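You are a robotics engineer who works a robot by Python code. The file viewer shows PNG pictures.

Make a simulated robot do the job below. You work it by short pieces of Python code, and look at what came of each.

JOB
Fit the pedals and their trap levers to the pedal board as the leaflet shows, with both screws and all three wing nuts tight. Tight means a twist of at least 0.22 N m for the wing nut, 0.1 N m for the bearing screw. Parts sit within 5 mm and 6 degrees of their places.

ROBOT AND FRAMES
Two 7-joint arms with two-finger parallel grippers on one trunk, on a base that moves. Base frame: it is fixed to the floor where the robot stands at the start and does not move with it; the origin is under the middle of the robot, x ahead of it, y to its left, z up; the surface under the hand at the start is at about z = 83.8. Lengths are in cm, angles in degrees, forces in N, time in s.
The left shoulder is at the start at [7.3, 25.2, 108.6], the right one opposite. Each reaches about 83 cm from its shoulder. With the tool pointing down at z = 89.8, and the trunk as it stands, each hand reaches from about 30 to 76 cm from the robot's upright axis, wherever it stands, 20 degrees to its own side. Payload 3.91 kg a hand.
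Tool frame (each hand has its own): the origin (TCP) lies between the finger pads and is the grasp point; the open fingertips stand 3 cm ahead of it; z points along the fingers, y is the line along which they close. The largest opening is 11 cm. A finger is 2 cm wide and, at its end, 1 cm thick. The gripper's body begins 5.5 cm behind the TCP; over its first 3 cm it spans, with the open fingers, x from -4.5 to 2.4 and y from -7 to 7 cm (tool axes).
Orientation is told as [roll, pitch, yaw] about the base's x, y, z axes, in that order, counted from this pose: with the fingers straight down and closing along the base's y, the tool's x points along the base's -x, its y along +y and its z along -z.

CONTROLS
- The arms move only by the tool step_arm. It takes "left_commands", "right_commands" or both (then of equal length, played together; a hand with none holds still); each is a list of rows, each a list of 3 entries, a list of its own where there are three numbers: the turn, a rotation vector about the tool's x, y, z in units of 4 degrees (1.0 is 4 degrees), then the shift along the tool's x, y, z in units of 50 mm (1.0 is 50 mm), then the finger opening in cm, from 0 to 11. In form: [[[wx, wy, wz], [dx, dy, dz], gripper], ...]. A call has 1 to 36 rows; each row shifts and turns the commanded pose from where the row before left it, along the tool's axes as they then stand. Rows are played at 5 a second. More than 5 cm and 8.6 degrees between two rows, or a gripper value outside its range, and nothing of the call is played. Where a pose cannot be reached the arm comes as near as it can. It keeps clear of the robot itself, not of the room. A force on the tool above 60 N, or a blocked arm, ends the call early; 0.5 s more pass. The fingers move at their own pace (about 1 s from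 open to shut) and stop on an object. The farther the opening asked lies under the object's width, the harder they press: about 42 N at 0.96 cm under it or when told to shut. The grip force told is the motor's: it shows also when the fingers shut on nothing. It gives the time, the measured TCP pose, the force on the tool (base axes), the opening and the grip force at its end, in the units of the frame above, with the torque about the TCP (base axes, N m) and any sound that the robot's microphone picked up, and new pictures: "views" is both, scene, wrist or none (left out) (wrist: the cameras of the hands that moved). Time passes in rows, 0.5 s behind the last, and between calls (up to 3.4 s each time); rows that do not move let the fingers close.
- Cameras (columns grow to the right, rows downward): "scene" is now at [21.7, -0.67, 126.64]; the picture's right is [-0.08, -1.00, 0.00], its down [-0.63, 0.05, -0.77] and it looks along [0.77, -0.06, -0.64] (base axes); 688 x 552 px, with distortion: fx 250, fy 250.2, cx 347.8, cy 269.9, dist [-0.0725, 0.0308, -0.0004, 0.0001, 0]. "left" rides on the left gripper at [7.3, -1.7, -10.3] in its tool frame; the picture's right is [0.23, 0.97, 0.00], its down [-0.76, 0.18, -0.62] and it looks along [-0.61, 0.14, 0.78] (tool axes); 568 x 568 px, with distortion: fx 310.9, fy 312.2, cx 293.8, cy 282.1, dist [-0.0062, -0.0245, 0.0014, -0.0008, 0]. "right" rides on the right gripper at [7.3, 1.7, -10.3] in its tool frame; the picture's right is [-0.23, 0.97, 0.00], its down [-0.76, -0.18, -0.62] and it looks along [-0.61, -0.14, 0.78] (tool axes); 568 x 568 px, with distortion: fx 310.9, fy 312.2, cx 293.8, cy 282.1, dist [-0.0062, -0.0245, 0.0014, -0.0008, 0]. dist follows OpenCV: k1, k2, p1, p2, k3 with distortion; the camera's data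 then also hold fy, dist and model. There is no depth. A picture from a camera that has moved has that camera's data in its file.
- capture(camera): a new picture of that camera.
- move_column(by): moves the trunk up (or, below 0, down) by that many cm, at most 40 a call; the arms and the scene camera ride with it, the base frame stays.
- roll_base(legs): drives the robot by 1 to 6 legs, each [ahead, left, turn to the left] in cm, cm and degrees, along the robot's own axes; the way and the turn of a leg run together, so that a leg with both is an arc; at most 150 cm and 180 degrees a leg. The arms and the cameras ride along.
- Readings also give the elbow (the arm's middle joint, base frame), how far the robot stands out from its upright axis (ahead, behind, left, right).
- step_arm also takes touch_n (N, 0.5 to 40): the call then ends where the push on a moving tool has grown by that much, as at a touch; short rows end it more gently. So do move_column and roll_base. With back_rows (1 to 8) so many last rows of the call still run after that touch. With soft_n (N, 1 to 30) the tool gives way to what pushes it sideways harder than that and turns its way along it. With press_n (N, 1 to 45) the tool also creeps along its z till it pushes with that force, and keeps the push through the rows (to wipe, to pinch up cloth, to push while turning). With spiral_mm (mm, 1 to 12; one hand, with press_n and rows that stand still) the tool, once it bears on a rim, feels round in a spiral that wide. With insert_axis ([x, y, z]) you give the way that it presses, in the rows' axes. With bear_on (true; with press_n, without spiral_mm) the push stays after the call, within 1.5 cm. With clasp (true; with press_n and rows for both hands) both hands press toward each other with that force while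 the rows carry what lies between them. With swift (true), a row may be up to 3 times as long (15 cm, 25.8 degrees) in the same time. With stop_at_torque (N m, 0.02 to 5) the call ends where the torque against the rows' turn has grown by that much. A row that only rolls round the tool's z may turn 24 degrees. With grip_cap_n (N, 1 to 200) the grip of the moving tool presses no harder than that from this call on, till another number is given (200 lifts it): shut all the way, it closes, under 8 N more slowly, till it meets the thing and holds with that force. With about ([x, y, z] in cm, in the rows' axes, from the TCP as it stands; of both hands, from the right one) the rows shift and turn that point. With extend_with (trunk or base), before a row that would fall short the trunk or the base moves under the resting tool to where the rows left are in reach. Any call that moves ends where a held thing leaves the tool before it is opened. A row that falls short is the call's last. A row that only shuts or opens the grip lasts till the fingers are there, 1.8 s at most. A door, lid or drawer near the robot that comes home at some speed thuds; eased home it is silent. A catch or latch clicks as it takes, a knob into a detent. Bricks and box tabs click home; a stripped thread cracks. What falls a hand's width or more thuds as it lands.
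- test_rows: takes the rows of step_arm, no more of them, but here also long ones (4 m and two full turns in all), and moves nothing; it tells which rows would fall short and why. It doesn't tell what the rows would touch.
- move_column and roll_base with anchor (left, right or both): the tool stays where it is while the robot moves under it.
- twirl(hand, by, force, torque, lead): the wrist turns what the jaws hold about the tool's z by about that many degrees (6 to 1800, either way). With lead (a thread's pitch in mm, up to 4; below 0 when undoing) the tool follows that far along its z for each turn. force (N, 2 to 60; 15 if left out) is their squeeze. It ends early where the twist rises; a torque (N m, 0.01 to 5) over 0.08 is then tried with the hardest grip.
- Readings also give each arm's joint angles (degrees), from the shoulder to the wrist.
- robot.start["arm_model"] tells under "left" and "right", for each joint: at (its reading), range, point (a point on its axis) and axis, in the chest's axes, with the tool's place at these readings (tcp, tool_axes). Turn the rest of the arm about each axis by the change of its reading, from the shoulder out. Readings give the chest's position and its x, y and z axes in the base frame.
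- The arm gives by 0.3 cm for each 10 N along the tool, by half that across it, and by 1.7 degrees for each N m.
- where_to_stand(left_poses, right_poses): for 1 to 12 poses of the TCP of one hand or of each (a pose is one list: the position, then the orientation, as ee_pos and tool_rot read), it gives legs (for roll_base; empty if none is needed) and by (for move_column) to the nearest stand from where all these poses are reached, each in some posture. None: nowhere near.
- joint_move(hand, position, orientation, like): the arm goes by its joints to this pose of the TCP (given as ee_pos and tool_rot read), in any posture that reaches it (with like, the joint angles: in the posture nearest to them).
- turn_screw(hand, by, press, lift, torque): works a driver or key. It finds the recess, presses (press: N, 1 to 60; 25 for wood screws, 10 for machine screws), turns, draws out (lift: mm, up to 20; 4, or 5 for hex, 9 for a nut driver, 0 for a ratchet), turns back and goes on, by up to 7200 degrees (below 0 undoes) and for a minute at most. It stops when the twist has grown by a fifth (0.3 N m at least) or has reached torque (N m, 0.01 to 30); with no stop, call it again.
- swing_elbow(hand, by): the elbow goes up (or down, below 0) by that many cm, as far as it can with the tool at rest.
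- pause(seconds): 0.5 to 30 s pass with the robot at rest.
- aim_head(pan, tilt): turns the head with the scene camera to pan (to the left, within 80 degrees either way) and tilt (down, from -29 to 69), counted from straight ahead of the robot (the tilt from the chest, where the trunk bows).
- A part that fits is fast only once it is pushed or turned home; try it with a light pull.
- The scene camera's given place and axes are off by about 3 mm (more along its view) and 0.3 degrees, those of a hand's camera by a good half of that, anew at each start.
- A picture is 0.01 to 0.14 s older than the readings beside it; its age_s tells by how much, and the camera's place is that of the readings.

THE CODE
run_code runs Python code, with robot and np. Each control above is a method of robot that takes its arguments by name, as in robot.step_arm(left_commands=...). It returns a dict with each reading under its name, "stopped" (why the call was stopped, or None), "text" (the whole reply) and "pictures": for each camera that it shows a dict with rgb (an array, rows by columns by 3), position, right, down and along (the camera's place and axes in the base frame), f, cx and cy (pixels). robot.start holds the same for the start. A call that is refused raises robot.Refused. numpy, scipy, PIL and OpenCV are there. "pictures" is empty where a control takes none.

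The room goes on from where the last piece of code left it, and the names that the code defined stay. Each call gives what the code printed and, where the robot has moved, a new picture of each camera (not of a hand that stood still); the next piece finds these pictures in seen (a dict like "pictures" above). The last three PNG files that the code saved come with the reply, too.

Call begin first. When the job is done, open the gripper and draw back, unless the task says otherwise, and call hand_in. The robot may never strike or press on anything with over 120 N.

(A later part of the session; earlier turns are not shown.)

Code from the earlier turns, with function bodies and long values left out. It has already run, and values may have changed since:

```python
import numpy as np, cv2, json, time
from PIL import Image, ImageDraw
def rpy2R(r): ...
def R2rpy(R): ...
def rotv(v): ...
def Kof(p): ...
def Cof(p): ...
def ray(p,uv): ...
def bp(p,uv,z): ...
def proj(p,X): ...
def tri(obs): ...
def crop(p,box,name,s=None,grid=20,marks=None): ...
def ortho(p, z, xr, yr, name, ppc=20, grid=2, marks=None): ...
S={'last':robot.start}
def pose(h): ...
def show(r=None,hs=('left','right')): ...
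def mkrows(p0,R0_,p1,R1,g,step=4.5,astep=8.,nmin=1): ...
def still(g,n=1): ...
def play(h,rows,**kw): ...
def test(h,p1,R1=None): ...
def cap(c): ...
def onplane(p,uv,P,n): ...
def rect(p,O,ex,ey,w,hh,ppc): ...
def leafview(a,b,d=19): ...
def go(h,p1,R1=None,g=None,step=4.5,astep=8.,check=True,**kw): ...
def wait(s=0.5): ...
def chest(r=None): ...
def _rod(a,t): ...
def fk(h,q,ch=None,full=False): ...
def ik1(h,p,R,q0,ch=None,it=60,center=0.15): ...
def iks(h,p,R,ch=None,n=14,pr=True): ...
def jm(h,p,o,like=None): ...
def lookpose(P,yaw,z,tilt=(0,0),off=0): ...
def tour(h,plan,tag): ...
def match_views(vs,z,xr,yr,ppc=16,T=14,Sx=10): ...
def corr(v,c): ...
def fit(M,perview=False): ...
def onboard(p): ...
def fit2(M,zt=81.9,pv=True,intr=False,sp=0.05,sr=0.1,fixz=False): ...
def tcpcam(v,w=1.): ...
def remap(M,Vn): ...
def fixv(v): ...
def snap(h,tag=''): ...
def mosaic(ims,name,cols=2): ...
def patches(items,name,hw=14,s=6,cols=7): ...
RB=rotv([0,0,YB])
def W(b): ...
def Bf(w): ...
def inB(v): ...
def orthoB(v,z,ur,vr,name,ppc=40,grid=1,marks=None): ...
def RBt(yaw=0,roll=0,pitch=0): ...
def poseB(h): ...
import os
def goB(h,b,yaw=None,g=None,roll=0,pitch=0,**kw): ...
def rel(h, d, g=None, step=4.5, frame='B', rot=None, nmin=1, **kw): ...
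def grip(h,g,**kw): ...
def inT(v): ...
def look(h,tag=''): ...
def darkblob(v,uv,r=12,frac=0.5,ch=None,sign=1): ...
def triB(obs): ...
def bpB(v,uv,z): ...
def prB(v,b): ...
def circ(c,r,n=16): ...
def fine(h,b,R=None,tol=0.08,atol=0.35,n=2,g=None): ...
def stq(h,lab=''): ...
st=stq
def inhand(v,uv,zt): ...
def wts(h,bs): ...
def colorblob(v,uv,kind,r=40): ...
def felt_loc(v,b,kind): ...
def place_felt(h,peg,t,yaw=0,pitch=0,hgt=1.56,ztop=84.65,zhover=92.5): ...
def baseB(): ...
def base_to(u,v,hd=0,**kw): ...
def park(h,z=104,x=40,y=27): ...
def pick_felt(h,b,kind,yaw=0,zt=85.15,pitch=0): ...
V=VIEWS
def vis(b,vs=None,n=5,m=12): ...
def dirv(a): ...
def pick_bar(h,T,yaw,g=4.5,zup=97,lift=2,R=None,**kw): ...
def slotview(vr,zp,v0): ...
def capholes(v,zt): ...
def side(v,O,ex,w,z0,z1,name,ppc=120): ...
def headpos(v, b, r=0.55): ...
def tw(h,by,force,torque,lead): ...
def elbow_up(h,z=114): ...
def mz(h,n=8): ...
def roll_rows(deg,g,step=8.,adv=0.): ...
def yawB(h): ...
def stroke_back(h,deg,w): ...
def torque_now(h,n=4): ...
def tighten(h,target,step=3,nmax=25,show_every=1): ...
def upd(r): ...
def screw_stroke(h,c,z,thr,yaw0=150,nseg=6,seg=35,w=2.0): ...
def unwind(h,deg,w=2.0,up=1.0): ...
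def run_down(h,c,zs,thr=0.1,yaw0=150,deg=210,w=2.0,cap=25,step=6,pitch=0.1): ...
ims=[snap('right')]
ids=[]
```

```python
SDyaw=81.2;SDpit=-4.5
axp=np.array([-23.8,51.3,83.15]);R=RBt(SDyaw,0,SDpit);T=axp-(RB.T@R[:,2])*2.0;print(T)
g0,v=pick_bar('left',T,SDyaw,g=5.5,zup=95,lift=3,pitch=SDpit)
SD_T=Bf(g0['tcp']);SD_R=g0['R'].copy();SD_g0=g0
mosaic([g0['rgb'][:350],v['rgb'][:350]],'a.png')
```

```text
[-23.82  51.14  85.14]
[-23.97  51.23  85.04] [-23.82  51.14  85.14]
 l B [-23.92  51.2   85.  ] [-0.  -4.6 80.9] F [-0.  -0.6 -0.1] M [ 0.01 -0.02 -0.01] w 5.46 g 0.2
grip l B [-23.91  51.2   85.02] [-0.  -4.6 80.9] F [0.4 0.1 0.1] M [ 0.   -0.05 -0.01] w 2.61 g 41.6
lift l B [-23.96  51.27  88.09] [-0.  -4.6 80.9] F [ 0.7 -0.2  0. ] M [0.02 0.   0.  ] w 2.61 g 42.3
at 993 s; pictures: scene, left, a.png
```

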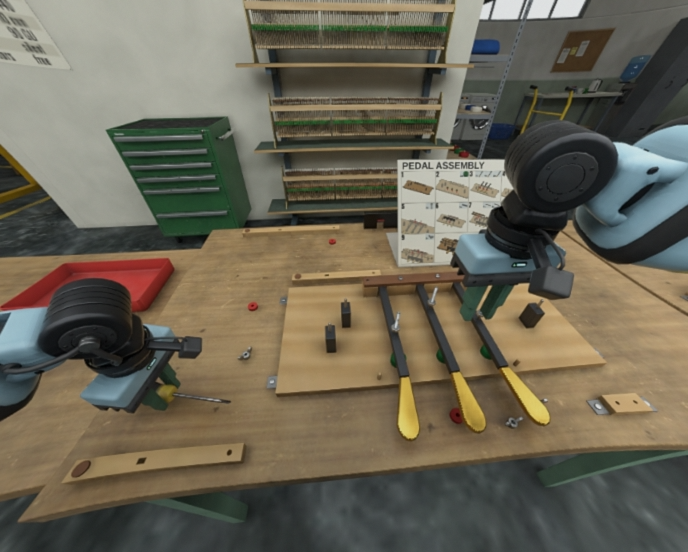

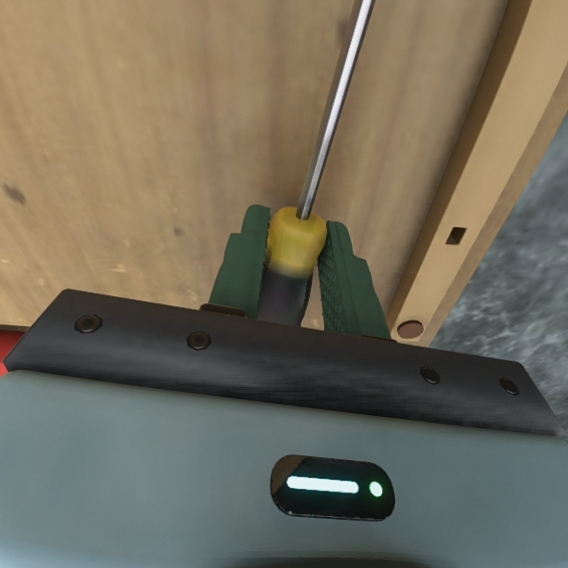

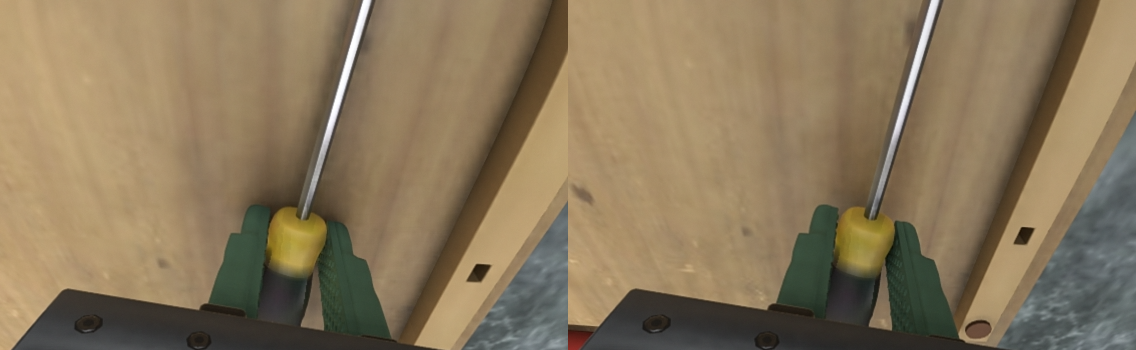

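```python
rel('left',[0,0,12],step=2.5)
goB('left',[-22,40,101],180,astep=7);goB('left',[-22,38,101],270,astep=7)
goB('left',[-22,36,100],270,pitch=-55,astep=6);vl=look('left');print('elbow',Bf(S['last']['left_elbow']),S['last']['left_joint angles'])
def handover_pose(vl,back,axz=1.9):
    RL=vl['R'];RR=np.c_[RL[:,2],-RL[:,1],RL[:,0]]
    return vl['tcp']+RL@[-back,0,axz],RR
p,RR=handover_pose(vl,16);print(Bf(p),R2rpy(RB.T@RR))
goB('right',[-22,5,108],90,g=5.5)
go('right',p,RR);vr=look('right');print('elbow',Bf(S['last']['right_elbow']),S['last']['right_joint angles'])
RL=vl['R'];mk=[proj(vr,vl['tcp']+RL@[x,0,1.9]) for x in(-8.9,-4,1.5,6,11.3)]
crop(vr,(230,110,360,260),'a.png',s=6,marks=mk)
```

```text
elbow [-41.12  75.22 106.26] [101.9, 61.1, -69.3, 119.7, -60.7, 54.4, 137.8]
[-22.08  25.23 111.79] [  0.25 -35.34  89.71]
elbow [-27.86 -13.96 116.45] [126.0, 24.3, -71.3, 104.8, 106.5, -73.9, -5.8]
at 1008 s; pictures: scene, right, left, a.png
```

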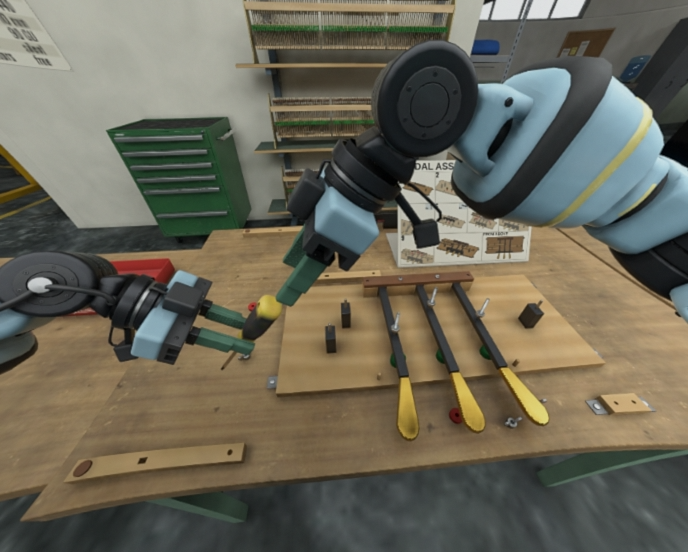

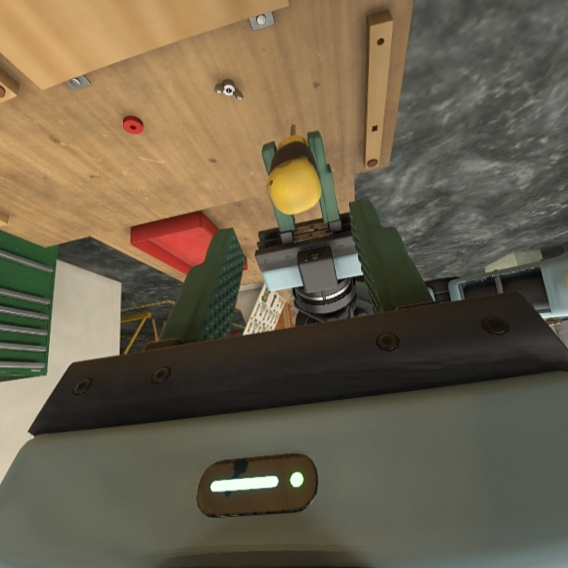

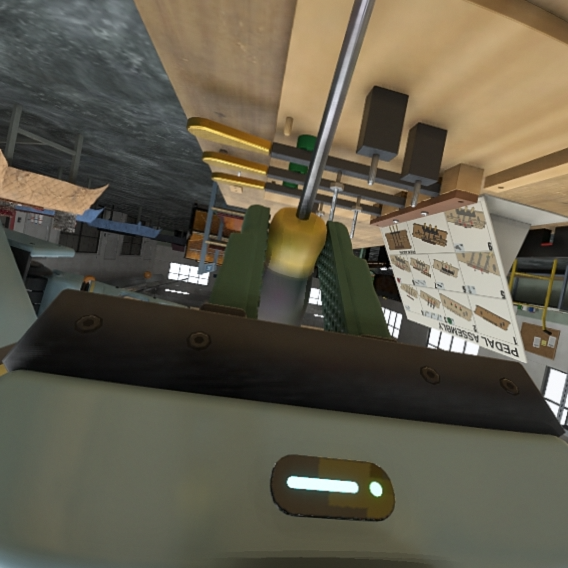

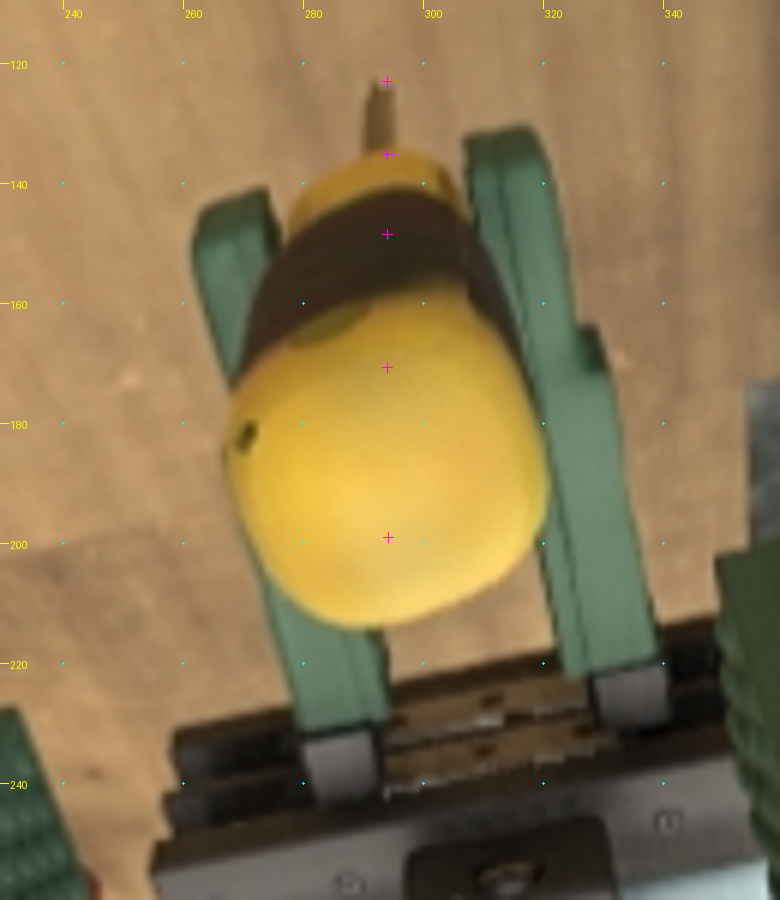

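```python
vs_=snap('scene')
mk=[proj(vs_,vl['tcp']+RL@[x,0,1.9]) for x in(-8.9,-4,1.5,6,11.3)]+[proj(vs_,vl['tcp']+RL@[x,y,3]) for x,y in((1,-1.3),(-1,-1.3))]
crop(vs_,(205,280,305,385),'a.png',s=8,marks=mk)
```

```text
at 1008 s; pictures: a.png
```

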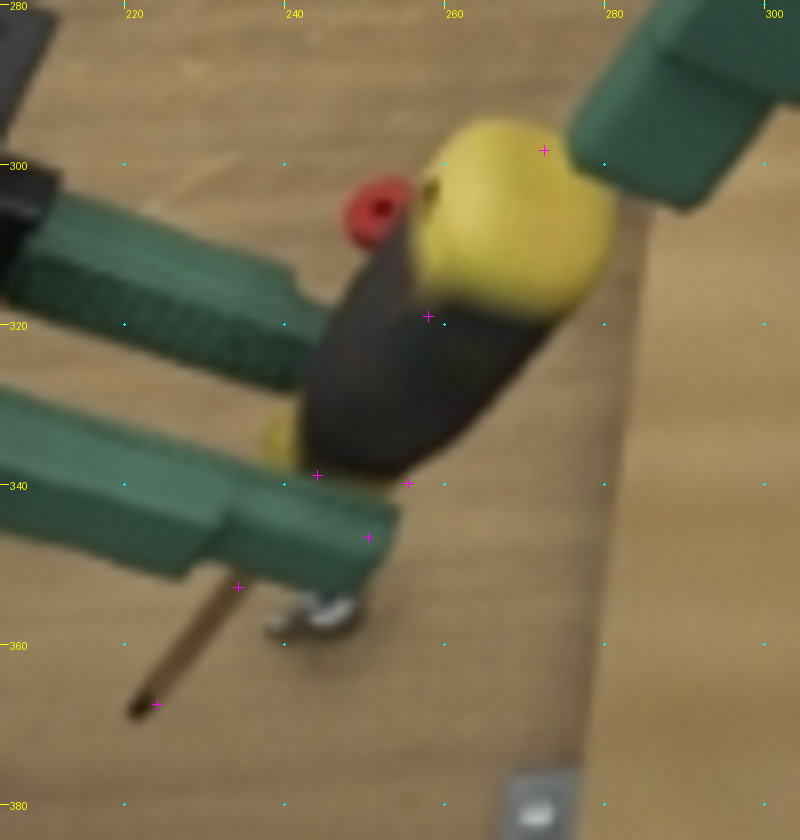

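```python
vl=look('left');RL=vl['R']
RR=np.c_[RL[:,2],-RL[:,1],RL[:,0]]@rotv([0,-1,0]);print(RL.T@RR[:,2])
pg=vl['tcp']+RL@[-5.7,0,1.98]
go('right',pg-RR[:,2]*6,RR,step=2);vr=fine('right',Bf(pg-RR[:,2]*6),RR,tol=0.1,atol=0.25)
rel('right',[0,0,6],frame='T',step=0.5,touch_n=6);vr=fine('right',Bf(pg),RR,tol=0.07,atol=0.25);st('right')
print(RL.T@(vr['tcp']-vl['tcp']),RL.T@vr['R'][:,2])
grip('right',0,grip_cap_n=200);wait();st('right','grip');st('left')
```

```text
[ 1.   -0.   -0.02]
 r B [-22.05  31.14 103.3 ] [ -0.2 -36.5  90.1] F [0.1 0.5 0.1] M [ 0.01  0.01 -0.03] w 5.54 g 0.1
[-5.71  0.01  1.96] [ 1.    0.   -0.02]
grip r B [-22.03  31.14 103.3 ] [ -0.2 -36.5  90.1] F [ 0.5  0.8 -0.5] M [-0.02 -0.04  0.02] w 3.27 g 42.0
 l B [-22.04  36.04  99.98] [  0.2 -54.7 -90.2] F [-0.8 -1.3 -1.2] M [ 0.01 -0.01 -0.02] w 2.61 g 42.9
at 1019 s; pictures: scene, right
```

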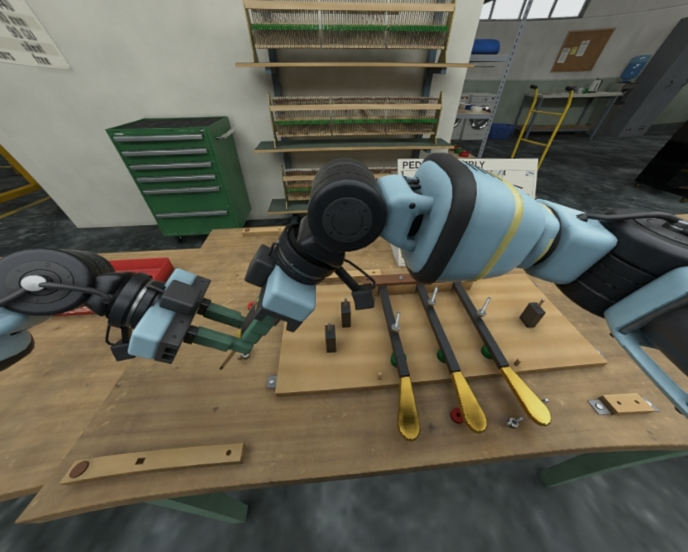

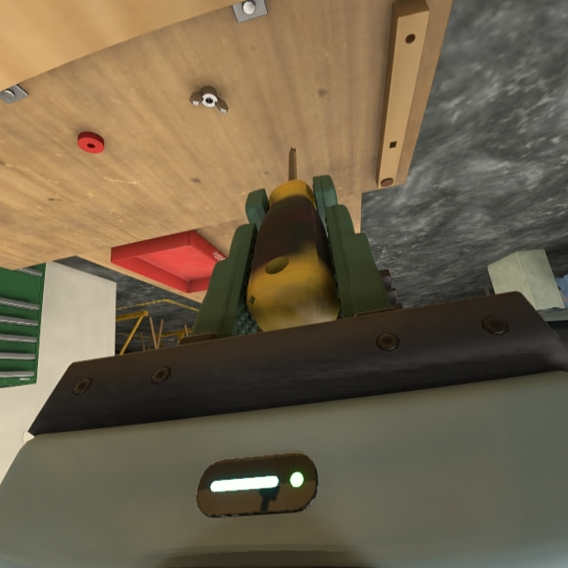

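```python
HO=dict(L=(vl['tcp'].copy(),vl['R'].copy()),R=(vr['tcp'].copy(),vr['R'].copy()))
grip('left',6);wait();rel('left',[0,0,-10],frame='T',step=2);vr=look('right');st('right')
t=inT(vr);crop(vr,(270,130,320,200),'b.png',s=8,grid=10,marks=proj(t,[[0,0,z] for z in(10,13,16,17,18)]))
goB('right',[-22,35,106],90,step=2.5);print(S['last']['right_joint angles'])
goB('left',[-21,43,95],270,pitch=-60,g=0,step=2.5)
ims=[];obs=[]
for yaw in(90,0,180):
    goB('right',[-22,34,106],yaw);vr=look('right');vl=snap('left');b=Bf(vr['tcp']+vr['R'][:,2]*17);b2=Bf(vr['tcp']+vr['R'][:,2]*9)
    print(yaw,b,b2);obs.append((vr,vl))
    ims.append(side(vl,[b[0]-1.5,b[1]],[1,0,0],3,87.5,96,None,ppc=100))
mosaic(ims,'a.png',3)
```

```text
r B [-22.04  31.14 103.28] [ -0.3 -36.4  90.1] F [-0.   0.5 -0.5] M [-0.03 -0.02 -0.01] w 3.27 g 41.9
[135.3, -8.8, -85.8, 73.6, 105.6, -96.2, -6.0]
90 [-21.88  33.87  89.01] [-21.93  33.87  97.01]
0 [-21.98  34.09  88.99] [-21.97  34.08  96.99]
Traceback (most recent call last):
  File "code107", line 9, in <module>
    goB('right',[-22,34,106],yaw);vr=look('right');vl=snap('left');b=Bf(vr['tcp']+vr['R'][:,2]*17);b2=Bf(vr['tcp']+vr['R'][:,2]*9)
    ~~~^^^^^^^^^^^^^^^^^^^^^^^^^^
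RuntimeError: right hand would fall short: row 14, 15, 16, 17, 18, 19, 20, 21, 22, 23 (row 14: the arm would meet the robot's body; short by 0.0 cm and 7.0 degrees; another posture of the arm reaches the last pose; with extend_with the robot looks for a place from which the rows are in reach)
at 1029 s; pictures: scene, right, left, b.png
```

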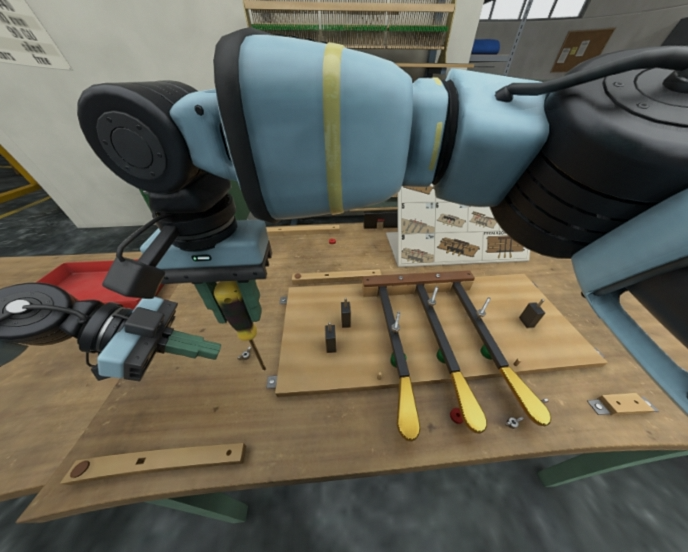

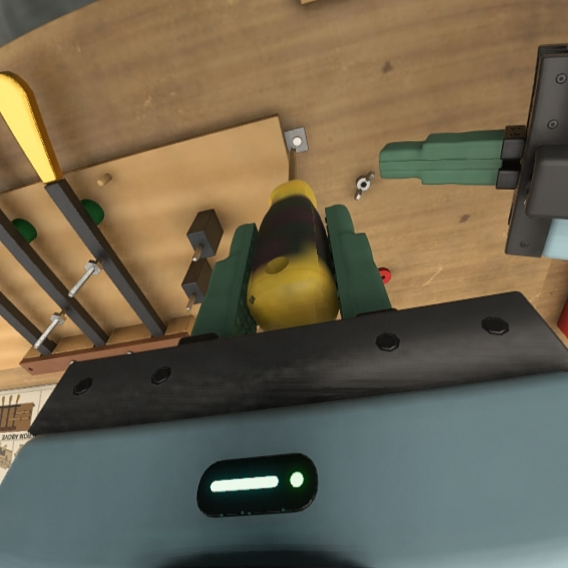

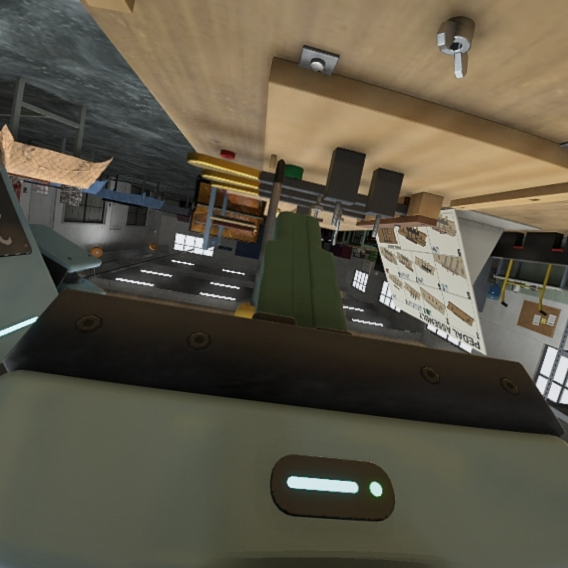

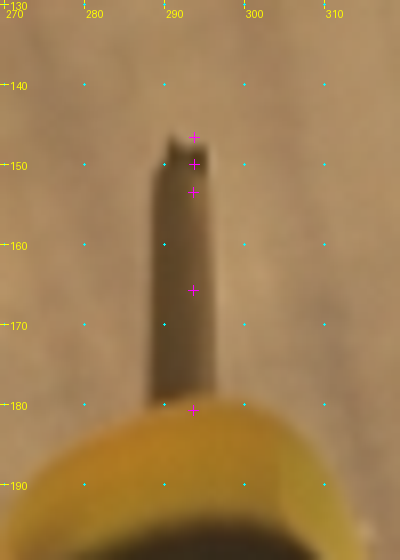

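```python
mosaic(ims,'a.png',2)
```

```text
at 1029 s; pictures: a.png
```

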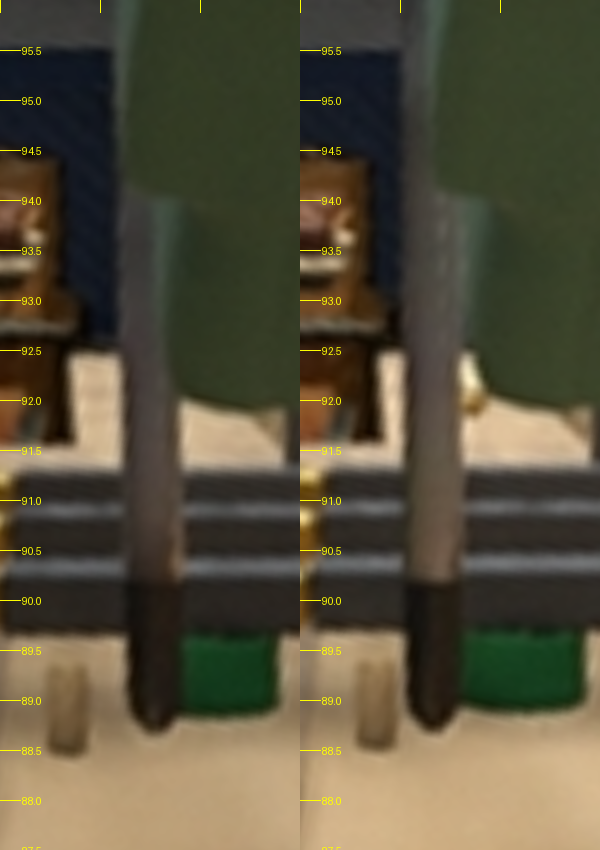

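```python
tipT=np.array([0.15,-0.05,17.28])
goB('left',[-20,48,100],270,pitch=-55)
r=upd(robot.move_column(by=8));print(r['trunk travel left (down, up)'],r['chest position']);st('right');st('left')
goB('right',[-22,15,114],0)
base_to(-52,8,0)
def tip_to(b,yaw=0,finef=False,**kw):
    R=RBt(yaw);T=np.array(b)-RB.T@R@tipT
    goB('right',T,yaw,**kw)
    if finef: return fine('right',T,R,tol=0.07,atol=0.2,n=3)
tip_to([0,4.75,96.5]);tip_to([0,4.75,90],step=2);vr=tip_to([0,4.75,89.0],finef=True,step=1)
print(Bf(vr['tcp']+vr['R']@tipT),S['last']['right_joint angles'],Bf(S['last']['right_elbow']))
goB('left',[2,26,104],270,pitch=-55);goB('left',[3,16,96],270,pitch=-60,step=2.5);vl=look('left');print(Bf(S['last']['left_elbow']))
mosaic([side(vl,[-1.5,4.75],[1,0,0],3,87,91,None,ppc=120),crop(vr,(273,125,313,175),None,s=9,grid=10,marks=[prB(vr,[0,4.75,88.33]),proj(inT(vr),tipT)])],'a.png')
```

```text
[-45.6, 5.8] [1.64, -8.64, 120.42]
 r B [-22.02  34.04 113.96] [0.4 0.3 0.1] F [-1.  -0.5 -0.6] M [-0.02 -0.02 -0.01] w 3.27 g 41.9
 l B [-19.89  48.04 107.82] [  0.2 -54.8 -89.8] F [-0.8  0.6  0. ] M [-0.    0.03  0.  ] w 0.0 g 29.1
base [-51.67   8.29   0.07] None []
[ 0.04  4.78 88.99] [113.9, 14.5, -86.7, 81.6, 93.2, -94.8, 67.5] [-14.25 -22.15 122.35]
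  off left [-0.23  0.16 -0.16] 0.2
[-22.48  49.87 104.91]
at 1045 s; pictures: scene, right, left, a.png
```

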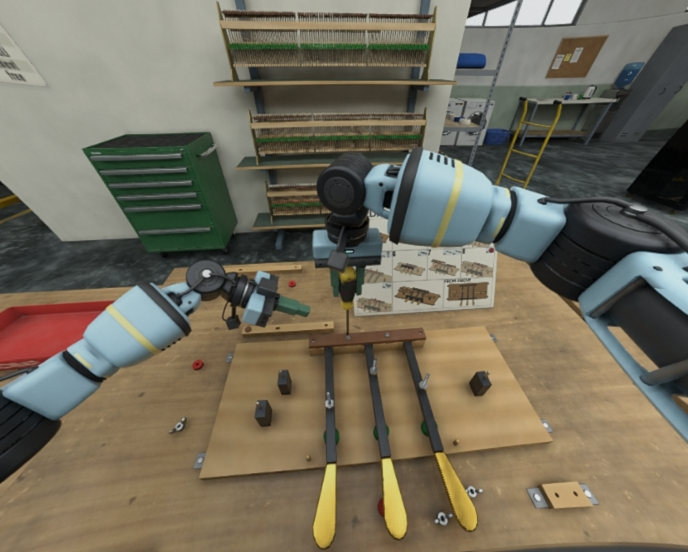

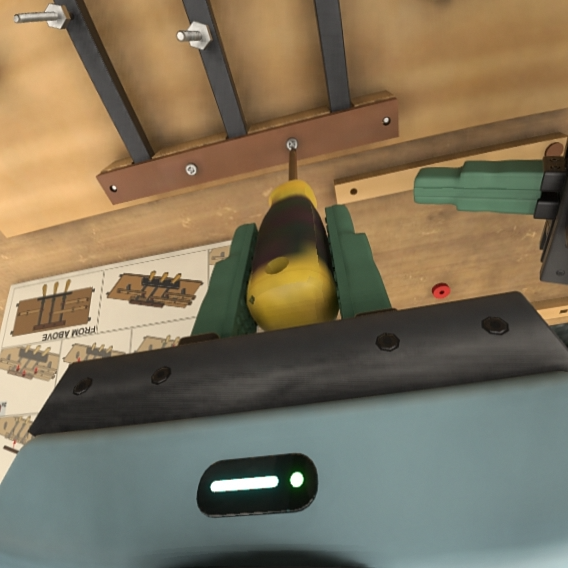

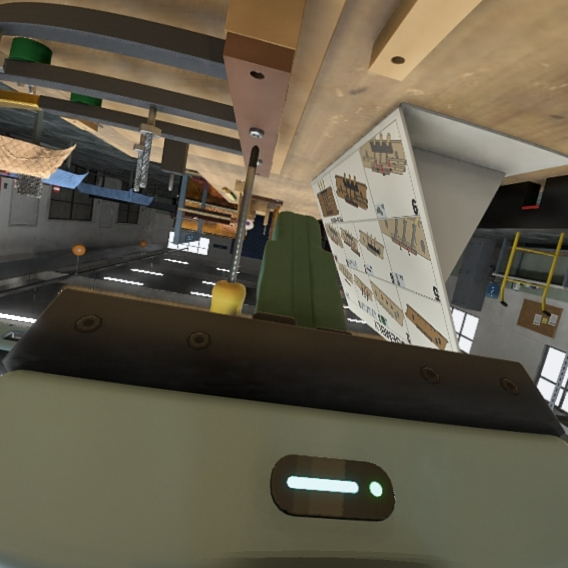

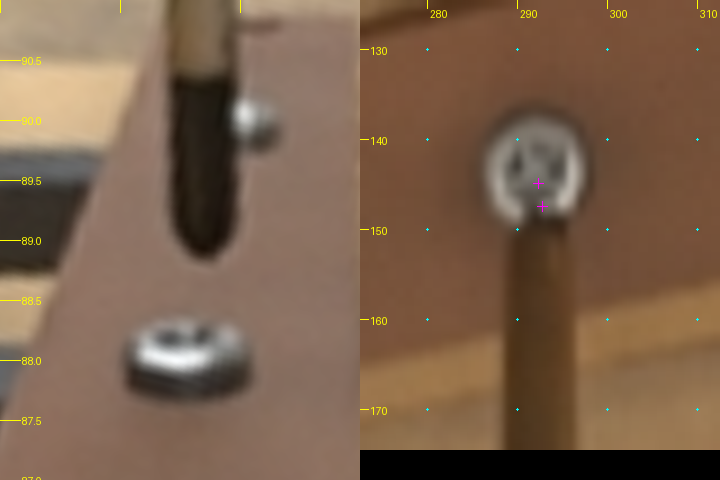

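```python
rel('right',[-0.13,-0.03,-0.1]);vl0=look('left')
r=upd(robot.turn_screw(hand='right',by=270,press=12,lift=4,torque=0.25));st('right');print(r['stopped'],Bf(r['right_elbow']),r['right_joint angles'])
vl=look('left');mosaic([side(o,[-1.5,4.75],[1,0,0],3,87,91,None,ppc=120) for o in(vl0,vl)],'a.png')
```

```text
NOTE 1071.7 ['turned: 4.0', 'stopped: the twist has grown']
 r B [ -0.08   4.77 105.26] [-0.2 -0.1 93. ] F [ 0.4 -0.1  0.5] M [ 0.    0.08 -0.01] w 3.27 g 41.9
    ['turned: 4.0', 'stopped: the twist has grown']
the twist has grown [-14.32 -22.5  119.42] [107.4, 14.5, -79.4, 82.8, 86.5, -99.4, -25.0]
at 1072 s; pictures: scene, right, a.png
```

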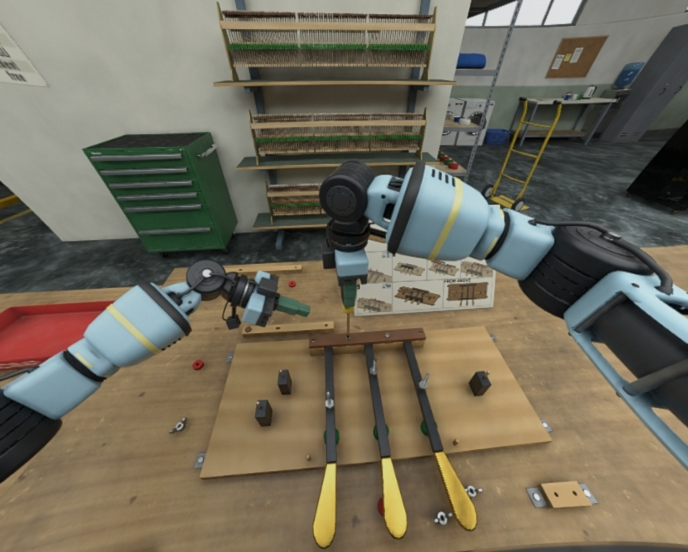

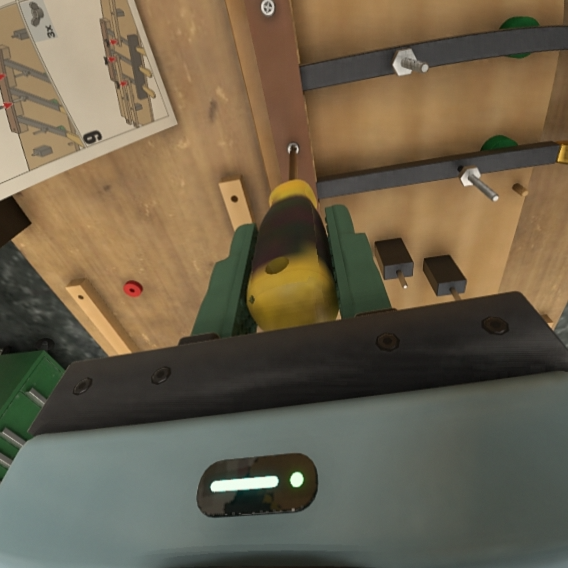

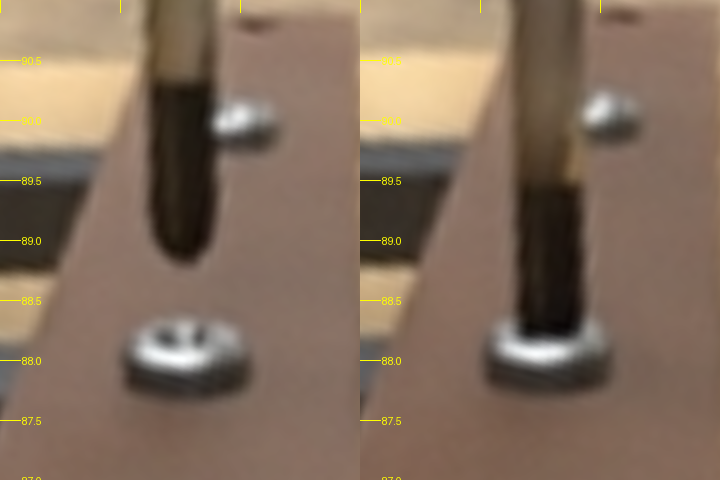

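```python
def probe_twist(h,thr=0.22,deg=16):
    play(h,still(0,6),press_n=12);y0=yawB(h);st(h,'pressed')
    r=play(h,roll_rows(deg,0,step=1.0),press_n=12,stop_at_torque=thr);st(h,'probe');print('turned',y0-yawB(h));return r
r=probe_twist('right')
```

```text
pressed r B [ -0.14   4.81 105.26] [-0.4 -0.1 93. ] F [-0.4 -0.9 10. ] M [-0.13  0.22  0.  ] w 3.27 g 42.4
STOP stopped in row 8 (right hand): the torque grew by the amount asked; the commanded pose is now the measured one
probe r B [  0.09   4.9  105.26] [ 0.1 -0.3 87.3] F [-0.5  0.2 -1.8] M [0.01 0.13 0.01] w 3.27 g 42.0
turned 5.700000000000003
at 1076 s; pictures: scene, right
```

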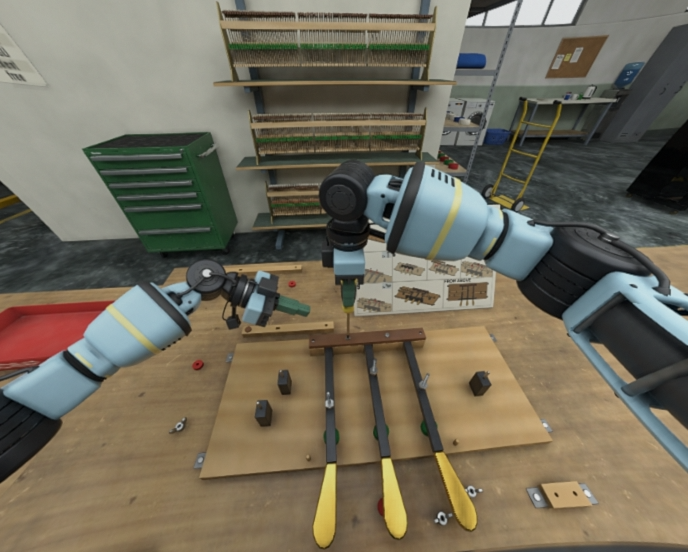

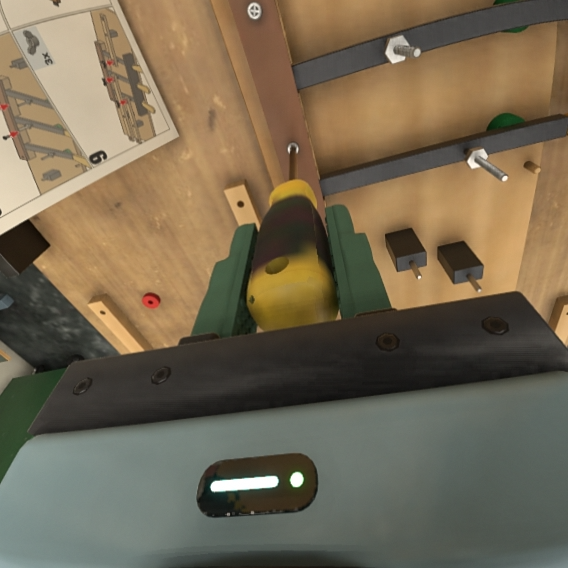

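```python
rel('right',[0,0,3],step=0.7);elbow_up('right',122)
tip_to([0,-4.75,91],0);vr=tip_to([-0.08,-4.77,89.0],finef=True,step=1)
goB('left',[3,9,97],270,pitch=-58,step=2.5);vl=look('left')
mosaic([side(vl,[-1.5,-4.75],[1,0,0],3,87,91,None,ppc=120),crop(vr,(273,125,313,175),None,s=9,grid=10,marks=[prB(vr,[0,-4.75,88.33]),proj(inT(vr),tipT)])],'a.png')
```

```text
at 1085 s; pictures: scene, right, left, a.png
```

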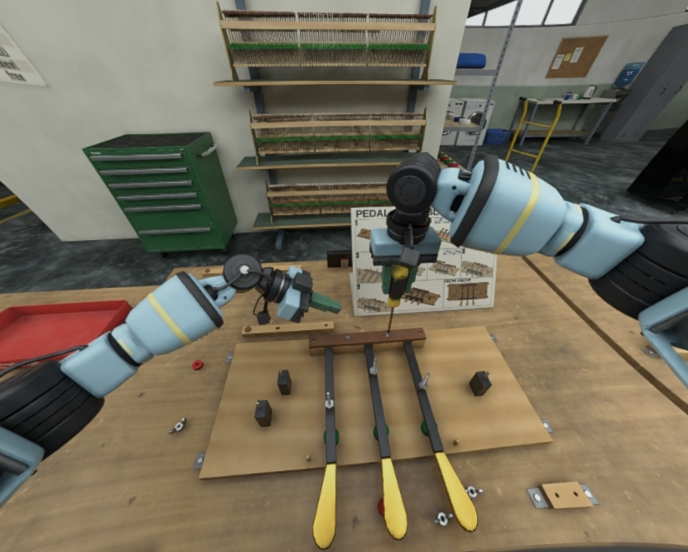

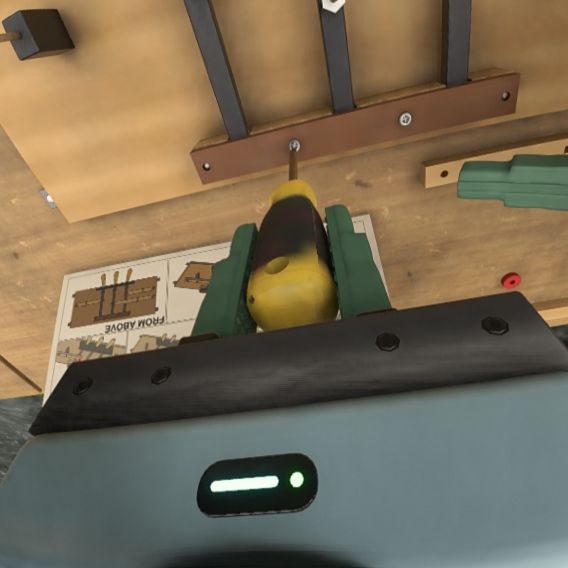

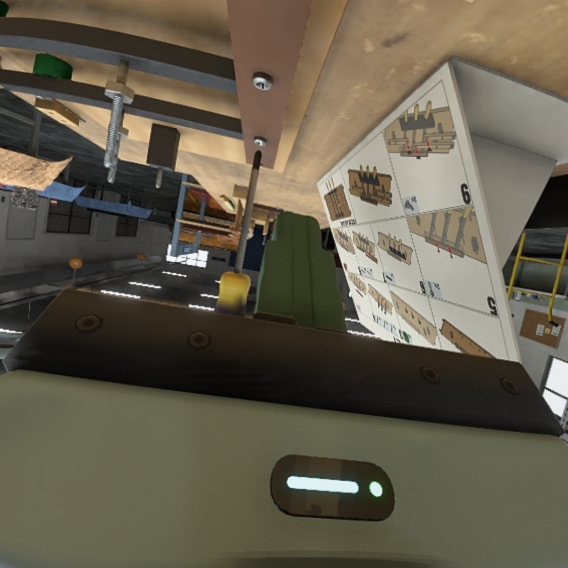

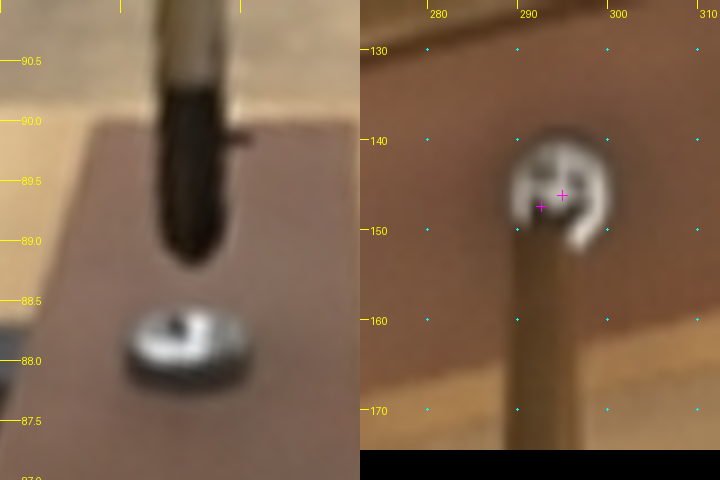

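```python
rel('right',[-0.02,0.16,0]);vl0=look('left')
r=upd(robot.turn_screw(hand='right',by=450,press=12,lift=4,torque=0.25));st('right');print(r['stopped'],Bf(r['right_elbow']),r['right_joint angles'])
vl=look('left');mosaic([side(o,[-1.5,-4.75],[1,0,0],3,87,91,None,ppc=120) for o in(vl0,vl)],'a.png')
```

```text
NOTE 1113.7 ['turned: 107.0', 'stopped: the twist has grown']
 r B [  0.16  -4.89 105.43] [ 0.6 -0.7 30.4] F [-0.9 -0.2 -1.4] M [0.01 0.13 0.  ] w 3.27 g 41.7
    ['turned: 107.0', 'stopped: the twist has grown']
the twist has grown [-16.54 -30.37 117.39] [102.9, 28.3, -72.9, 91.9, 84.5, -103.2, 31.8]
at 1114 s; pictures: scene, right, a.png
```

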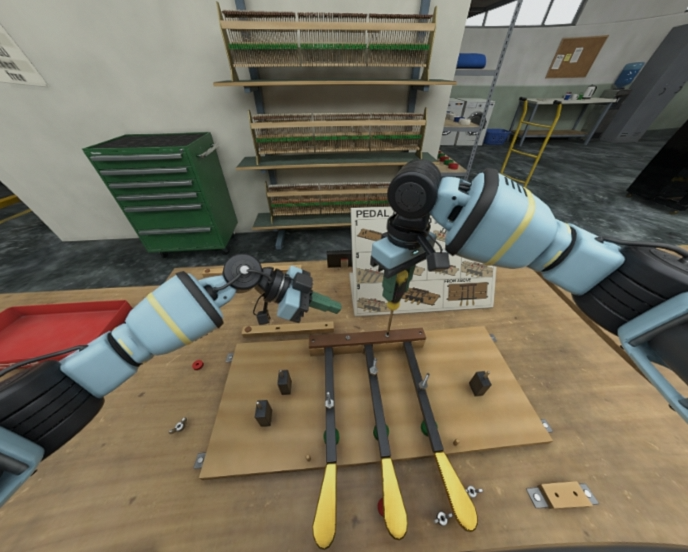

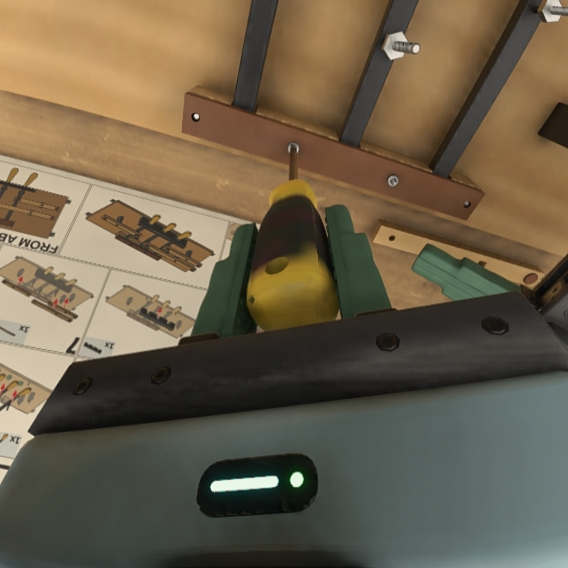

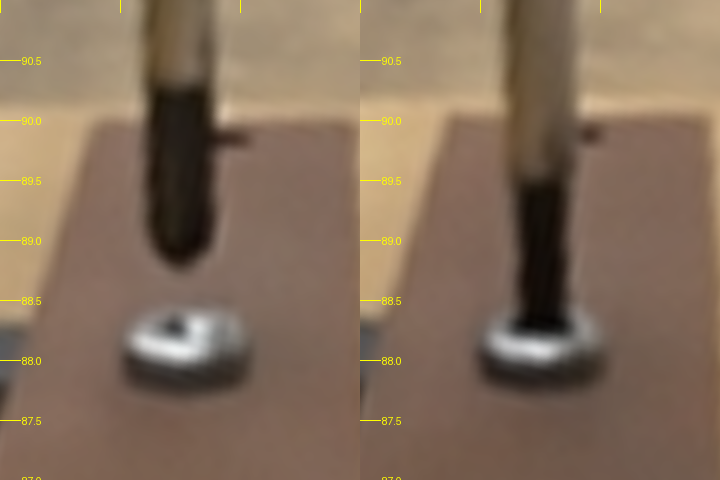

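```python
r=probe_twist('right')
if r['stopped'] and 'torque' in r['stopped']:
    rel('right',[0,0,3],step=0.7);rel('right',[0,0,7],step=2.5)
    goB('left',[0,24,103],270,pitch=-55,g=6)
    goB('right',[-10,0,116],60);vr=look('right')
    crop(vr,(270,130,320,200),'a.png',s=6,grid=10,marks=[proj(inT(vr),tipT)])
```

```text
pressed r B [ -0.07  -4.77 105.27] [ 0.3 -0.4 30.5] F [-1.9 -1.2 11.3] M [-0.12  0.27 -0.02] w 3.27 g 42.3
STOP stopped in row 5 (right hand): the torque grew by the amount asked; the commanded pose is now the measured one
probe r B [  0.05  -4.78 105.34] [ 0.1 -0.3 28.4] F [-0.2  1.1 -1.9] M [-0.05  0.18 -0.02] w 3.27 g 42.2
turned 2.100000000000005
at 1123 s; pictures: scene, right, left, a.png
```

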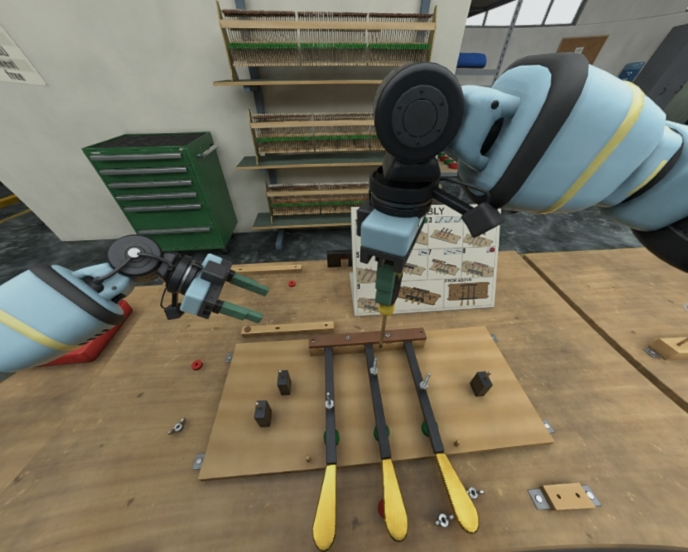

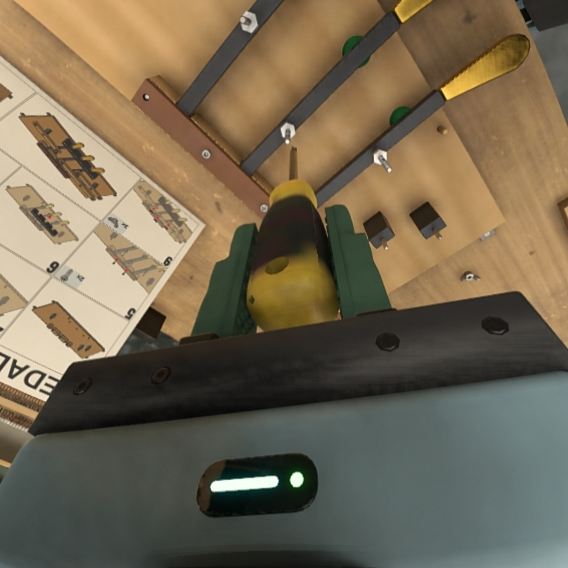

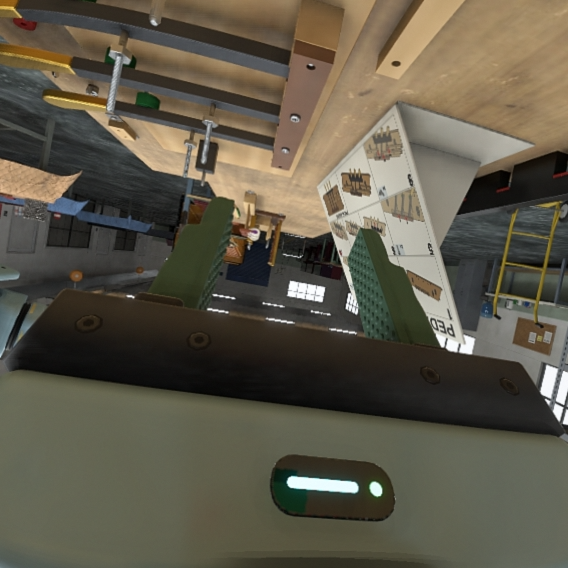

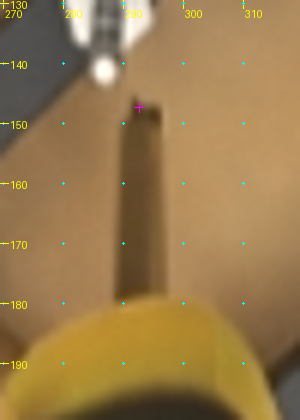

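```python
goB('left',[-6,38,104],270,pitch=-55)
base_to(-64,22,0)
pL,RL=HO['L'];pR,RR=HO['R']
go('left',pL-RL[:,2]*12,RL,g=6)
go('right',pR+[0,0,8]+RB@[0,0,0],RR);go('right',pR,RR,step=2.5);vr=fine('right',Bf(pR),RR,tol=0.08,atol=0.3)
go('left',pL-RL[:,2]*5,RL,step=2);vl=fine('left',Bf(pL-RL[:,2]*5),RL,tol=0.12)
rel('left',[0,0,5],frame='T',step=0.5,touch_n=6);vl=fine('left',Bf(pL),RL,tol=0.08,atol=0.3);st('left')
grip('left',0,grip_cap_n=200);vl=look('left');st('left','grip');st('right')
mosaic([SD_g0['rgb'][:350,150:450],vl['rgb'][:350,150:450]],'a.png')
```

```text
base [-64.12  22.14   0.27] None []
  off left [-0.25  0.12 -0.15] 0.2
 l B [-21.99  35.98  99.87] [ -0.1 -54.7 -89.9] F [ 0.5  0.4 -0.1] M [ 0.04 -0.01 -0.02] w 5.98 g 0.0
grip l B [-21.98  36.02  99.87] [  0.7 -54.6 -90.5] F [ 0.5 -0.6  0.8] M [-0.01 -0.   -0.03] w 2.6 g 42.2
 r B [-22.25  31.29 103.52] [ -0.1 -36.7  90.2] F [-0.3  0.5 -1.7] M [-0.03  0.03  0.03] w 3.27 g 42.0
at 1142 s; pictures: scene, right, left, a.png
```

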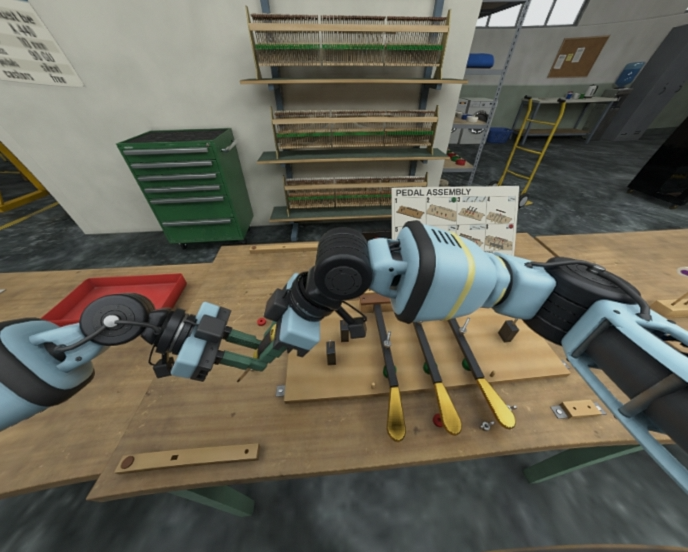

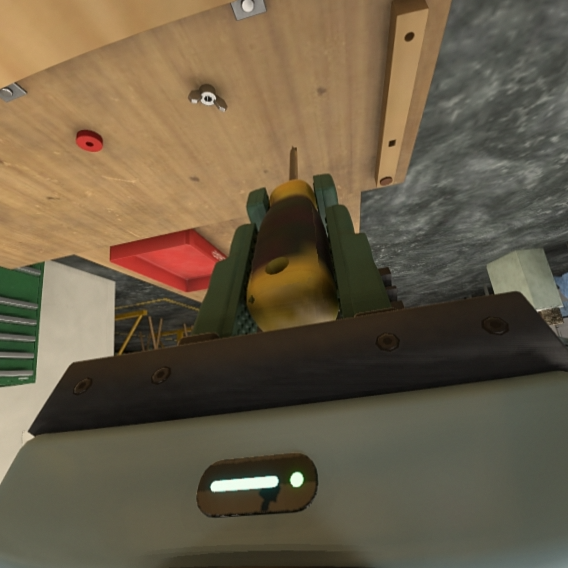

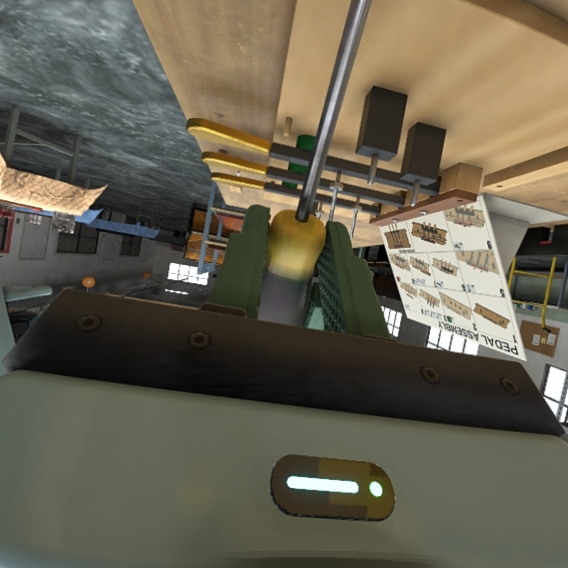

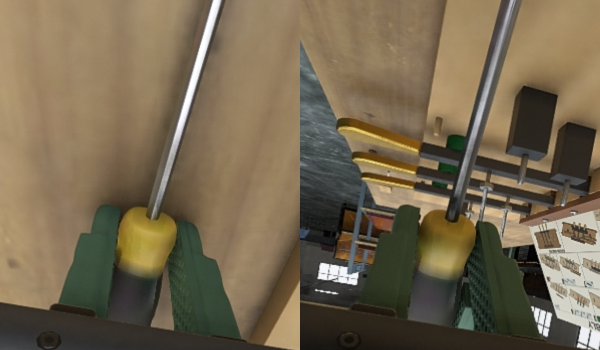

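```python
grip('right',6);wait();rel('right',[0,0,-11],frame='T',step=2)
goB('right',[-22,0,110],30)
goB('left',[-22,40,102],270,astep=6);goB('left',[-22,44,102],180,astep=7);goB('left',[-23,50,101],SDyaw,astep=7)
go('left',W(SD_T+[0,0,3]),SD_R,step=3);go('left',W(SD_T+[0,0,0.8]),SD_R,step=1)
rel('left',[0,0,-0.9],step=0.1,touch_n=3);wait();st('left')
grip('left',5);wait();rel('left',[0,0,12],step=2.5);v=look('left')
orthoB(v,83.2,(-29,-18),(40,62),'a.png',ppc=30,grid=1)
```

```text
off left [-0.07 -0.2   0.23] 0.2
 l B [-24.    51.07  85.19] [ 0.  -4.6 80.8] F [ 0.5  0.1 -0.9] M [-0.02 -0.04 -0.01] w 2.6 g 42.3
at 1165 s; pictures: scene, right, left, a.png
```

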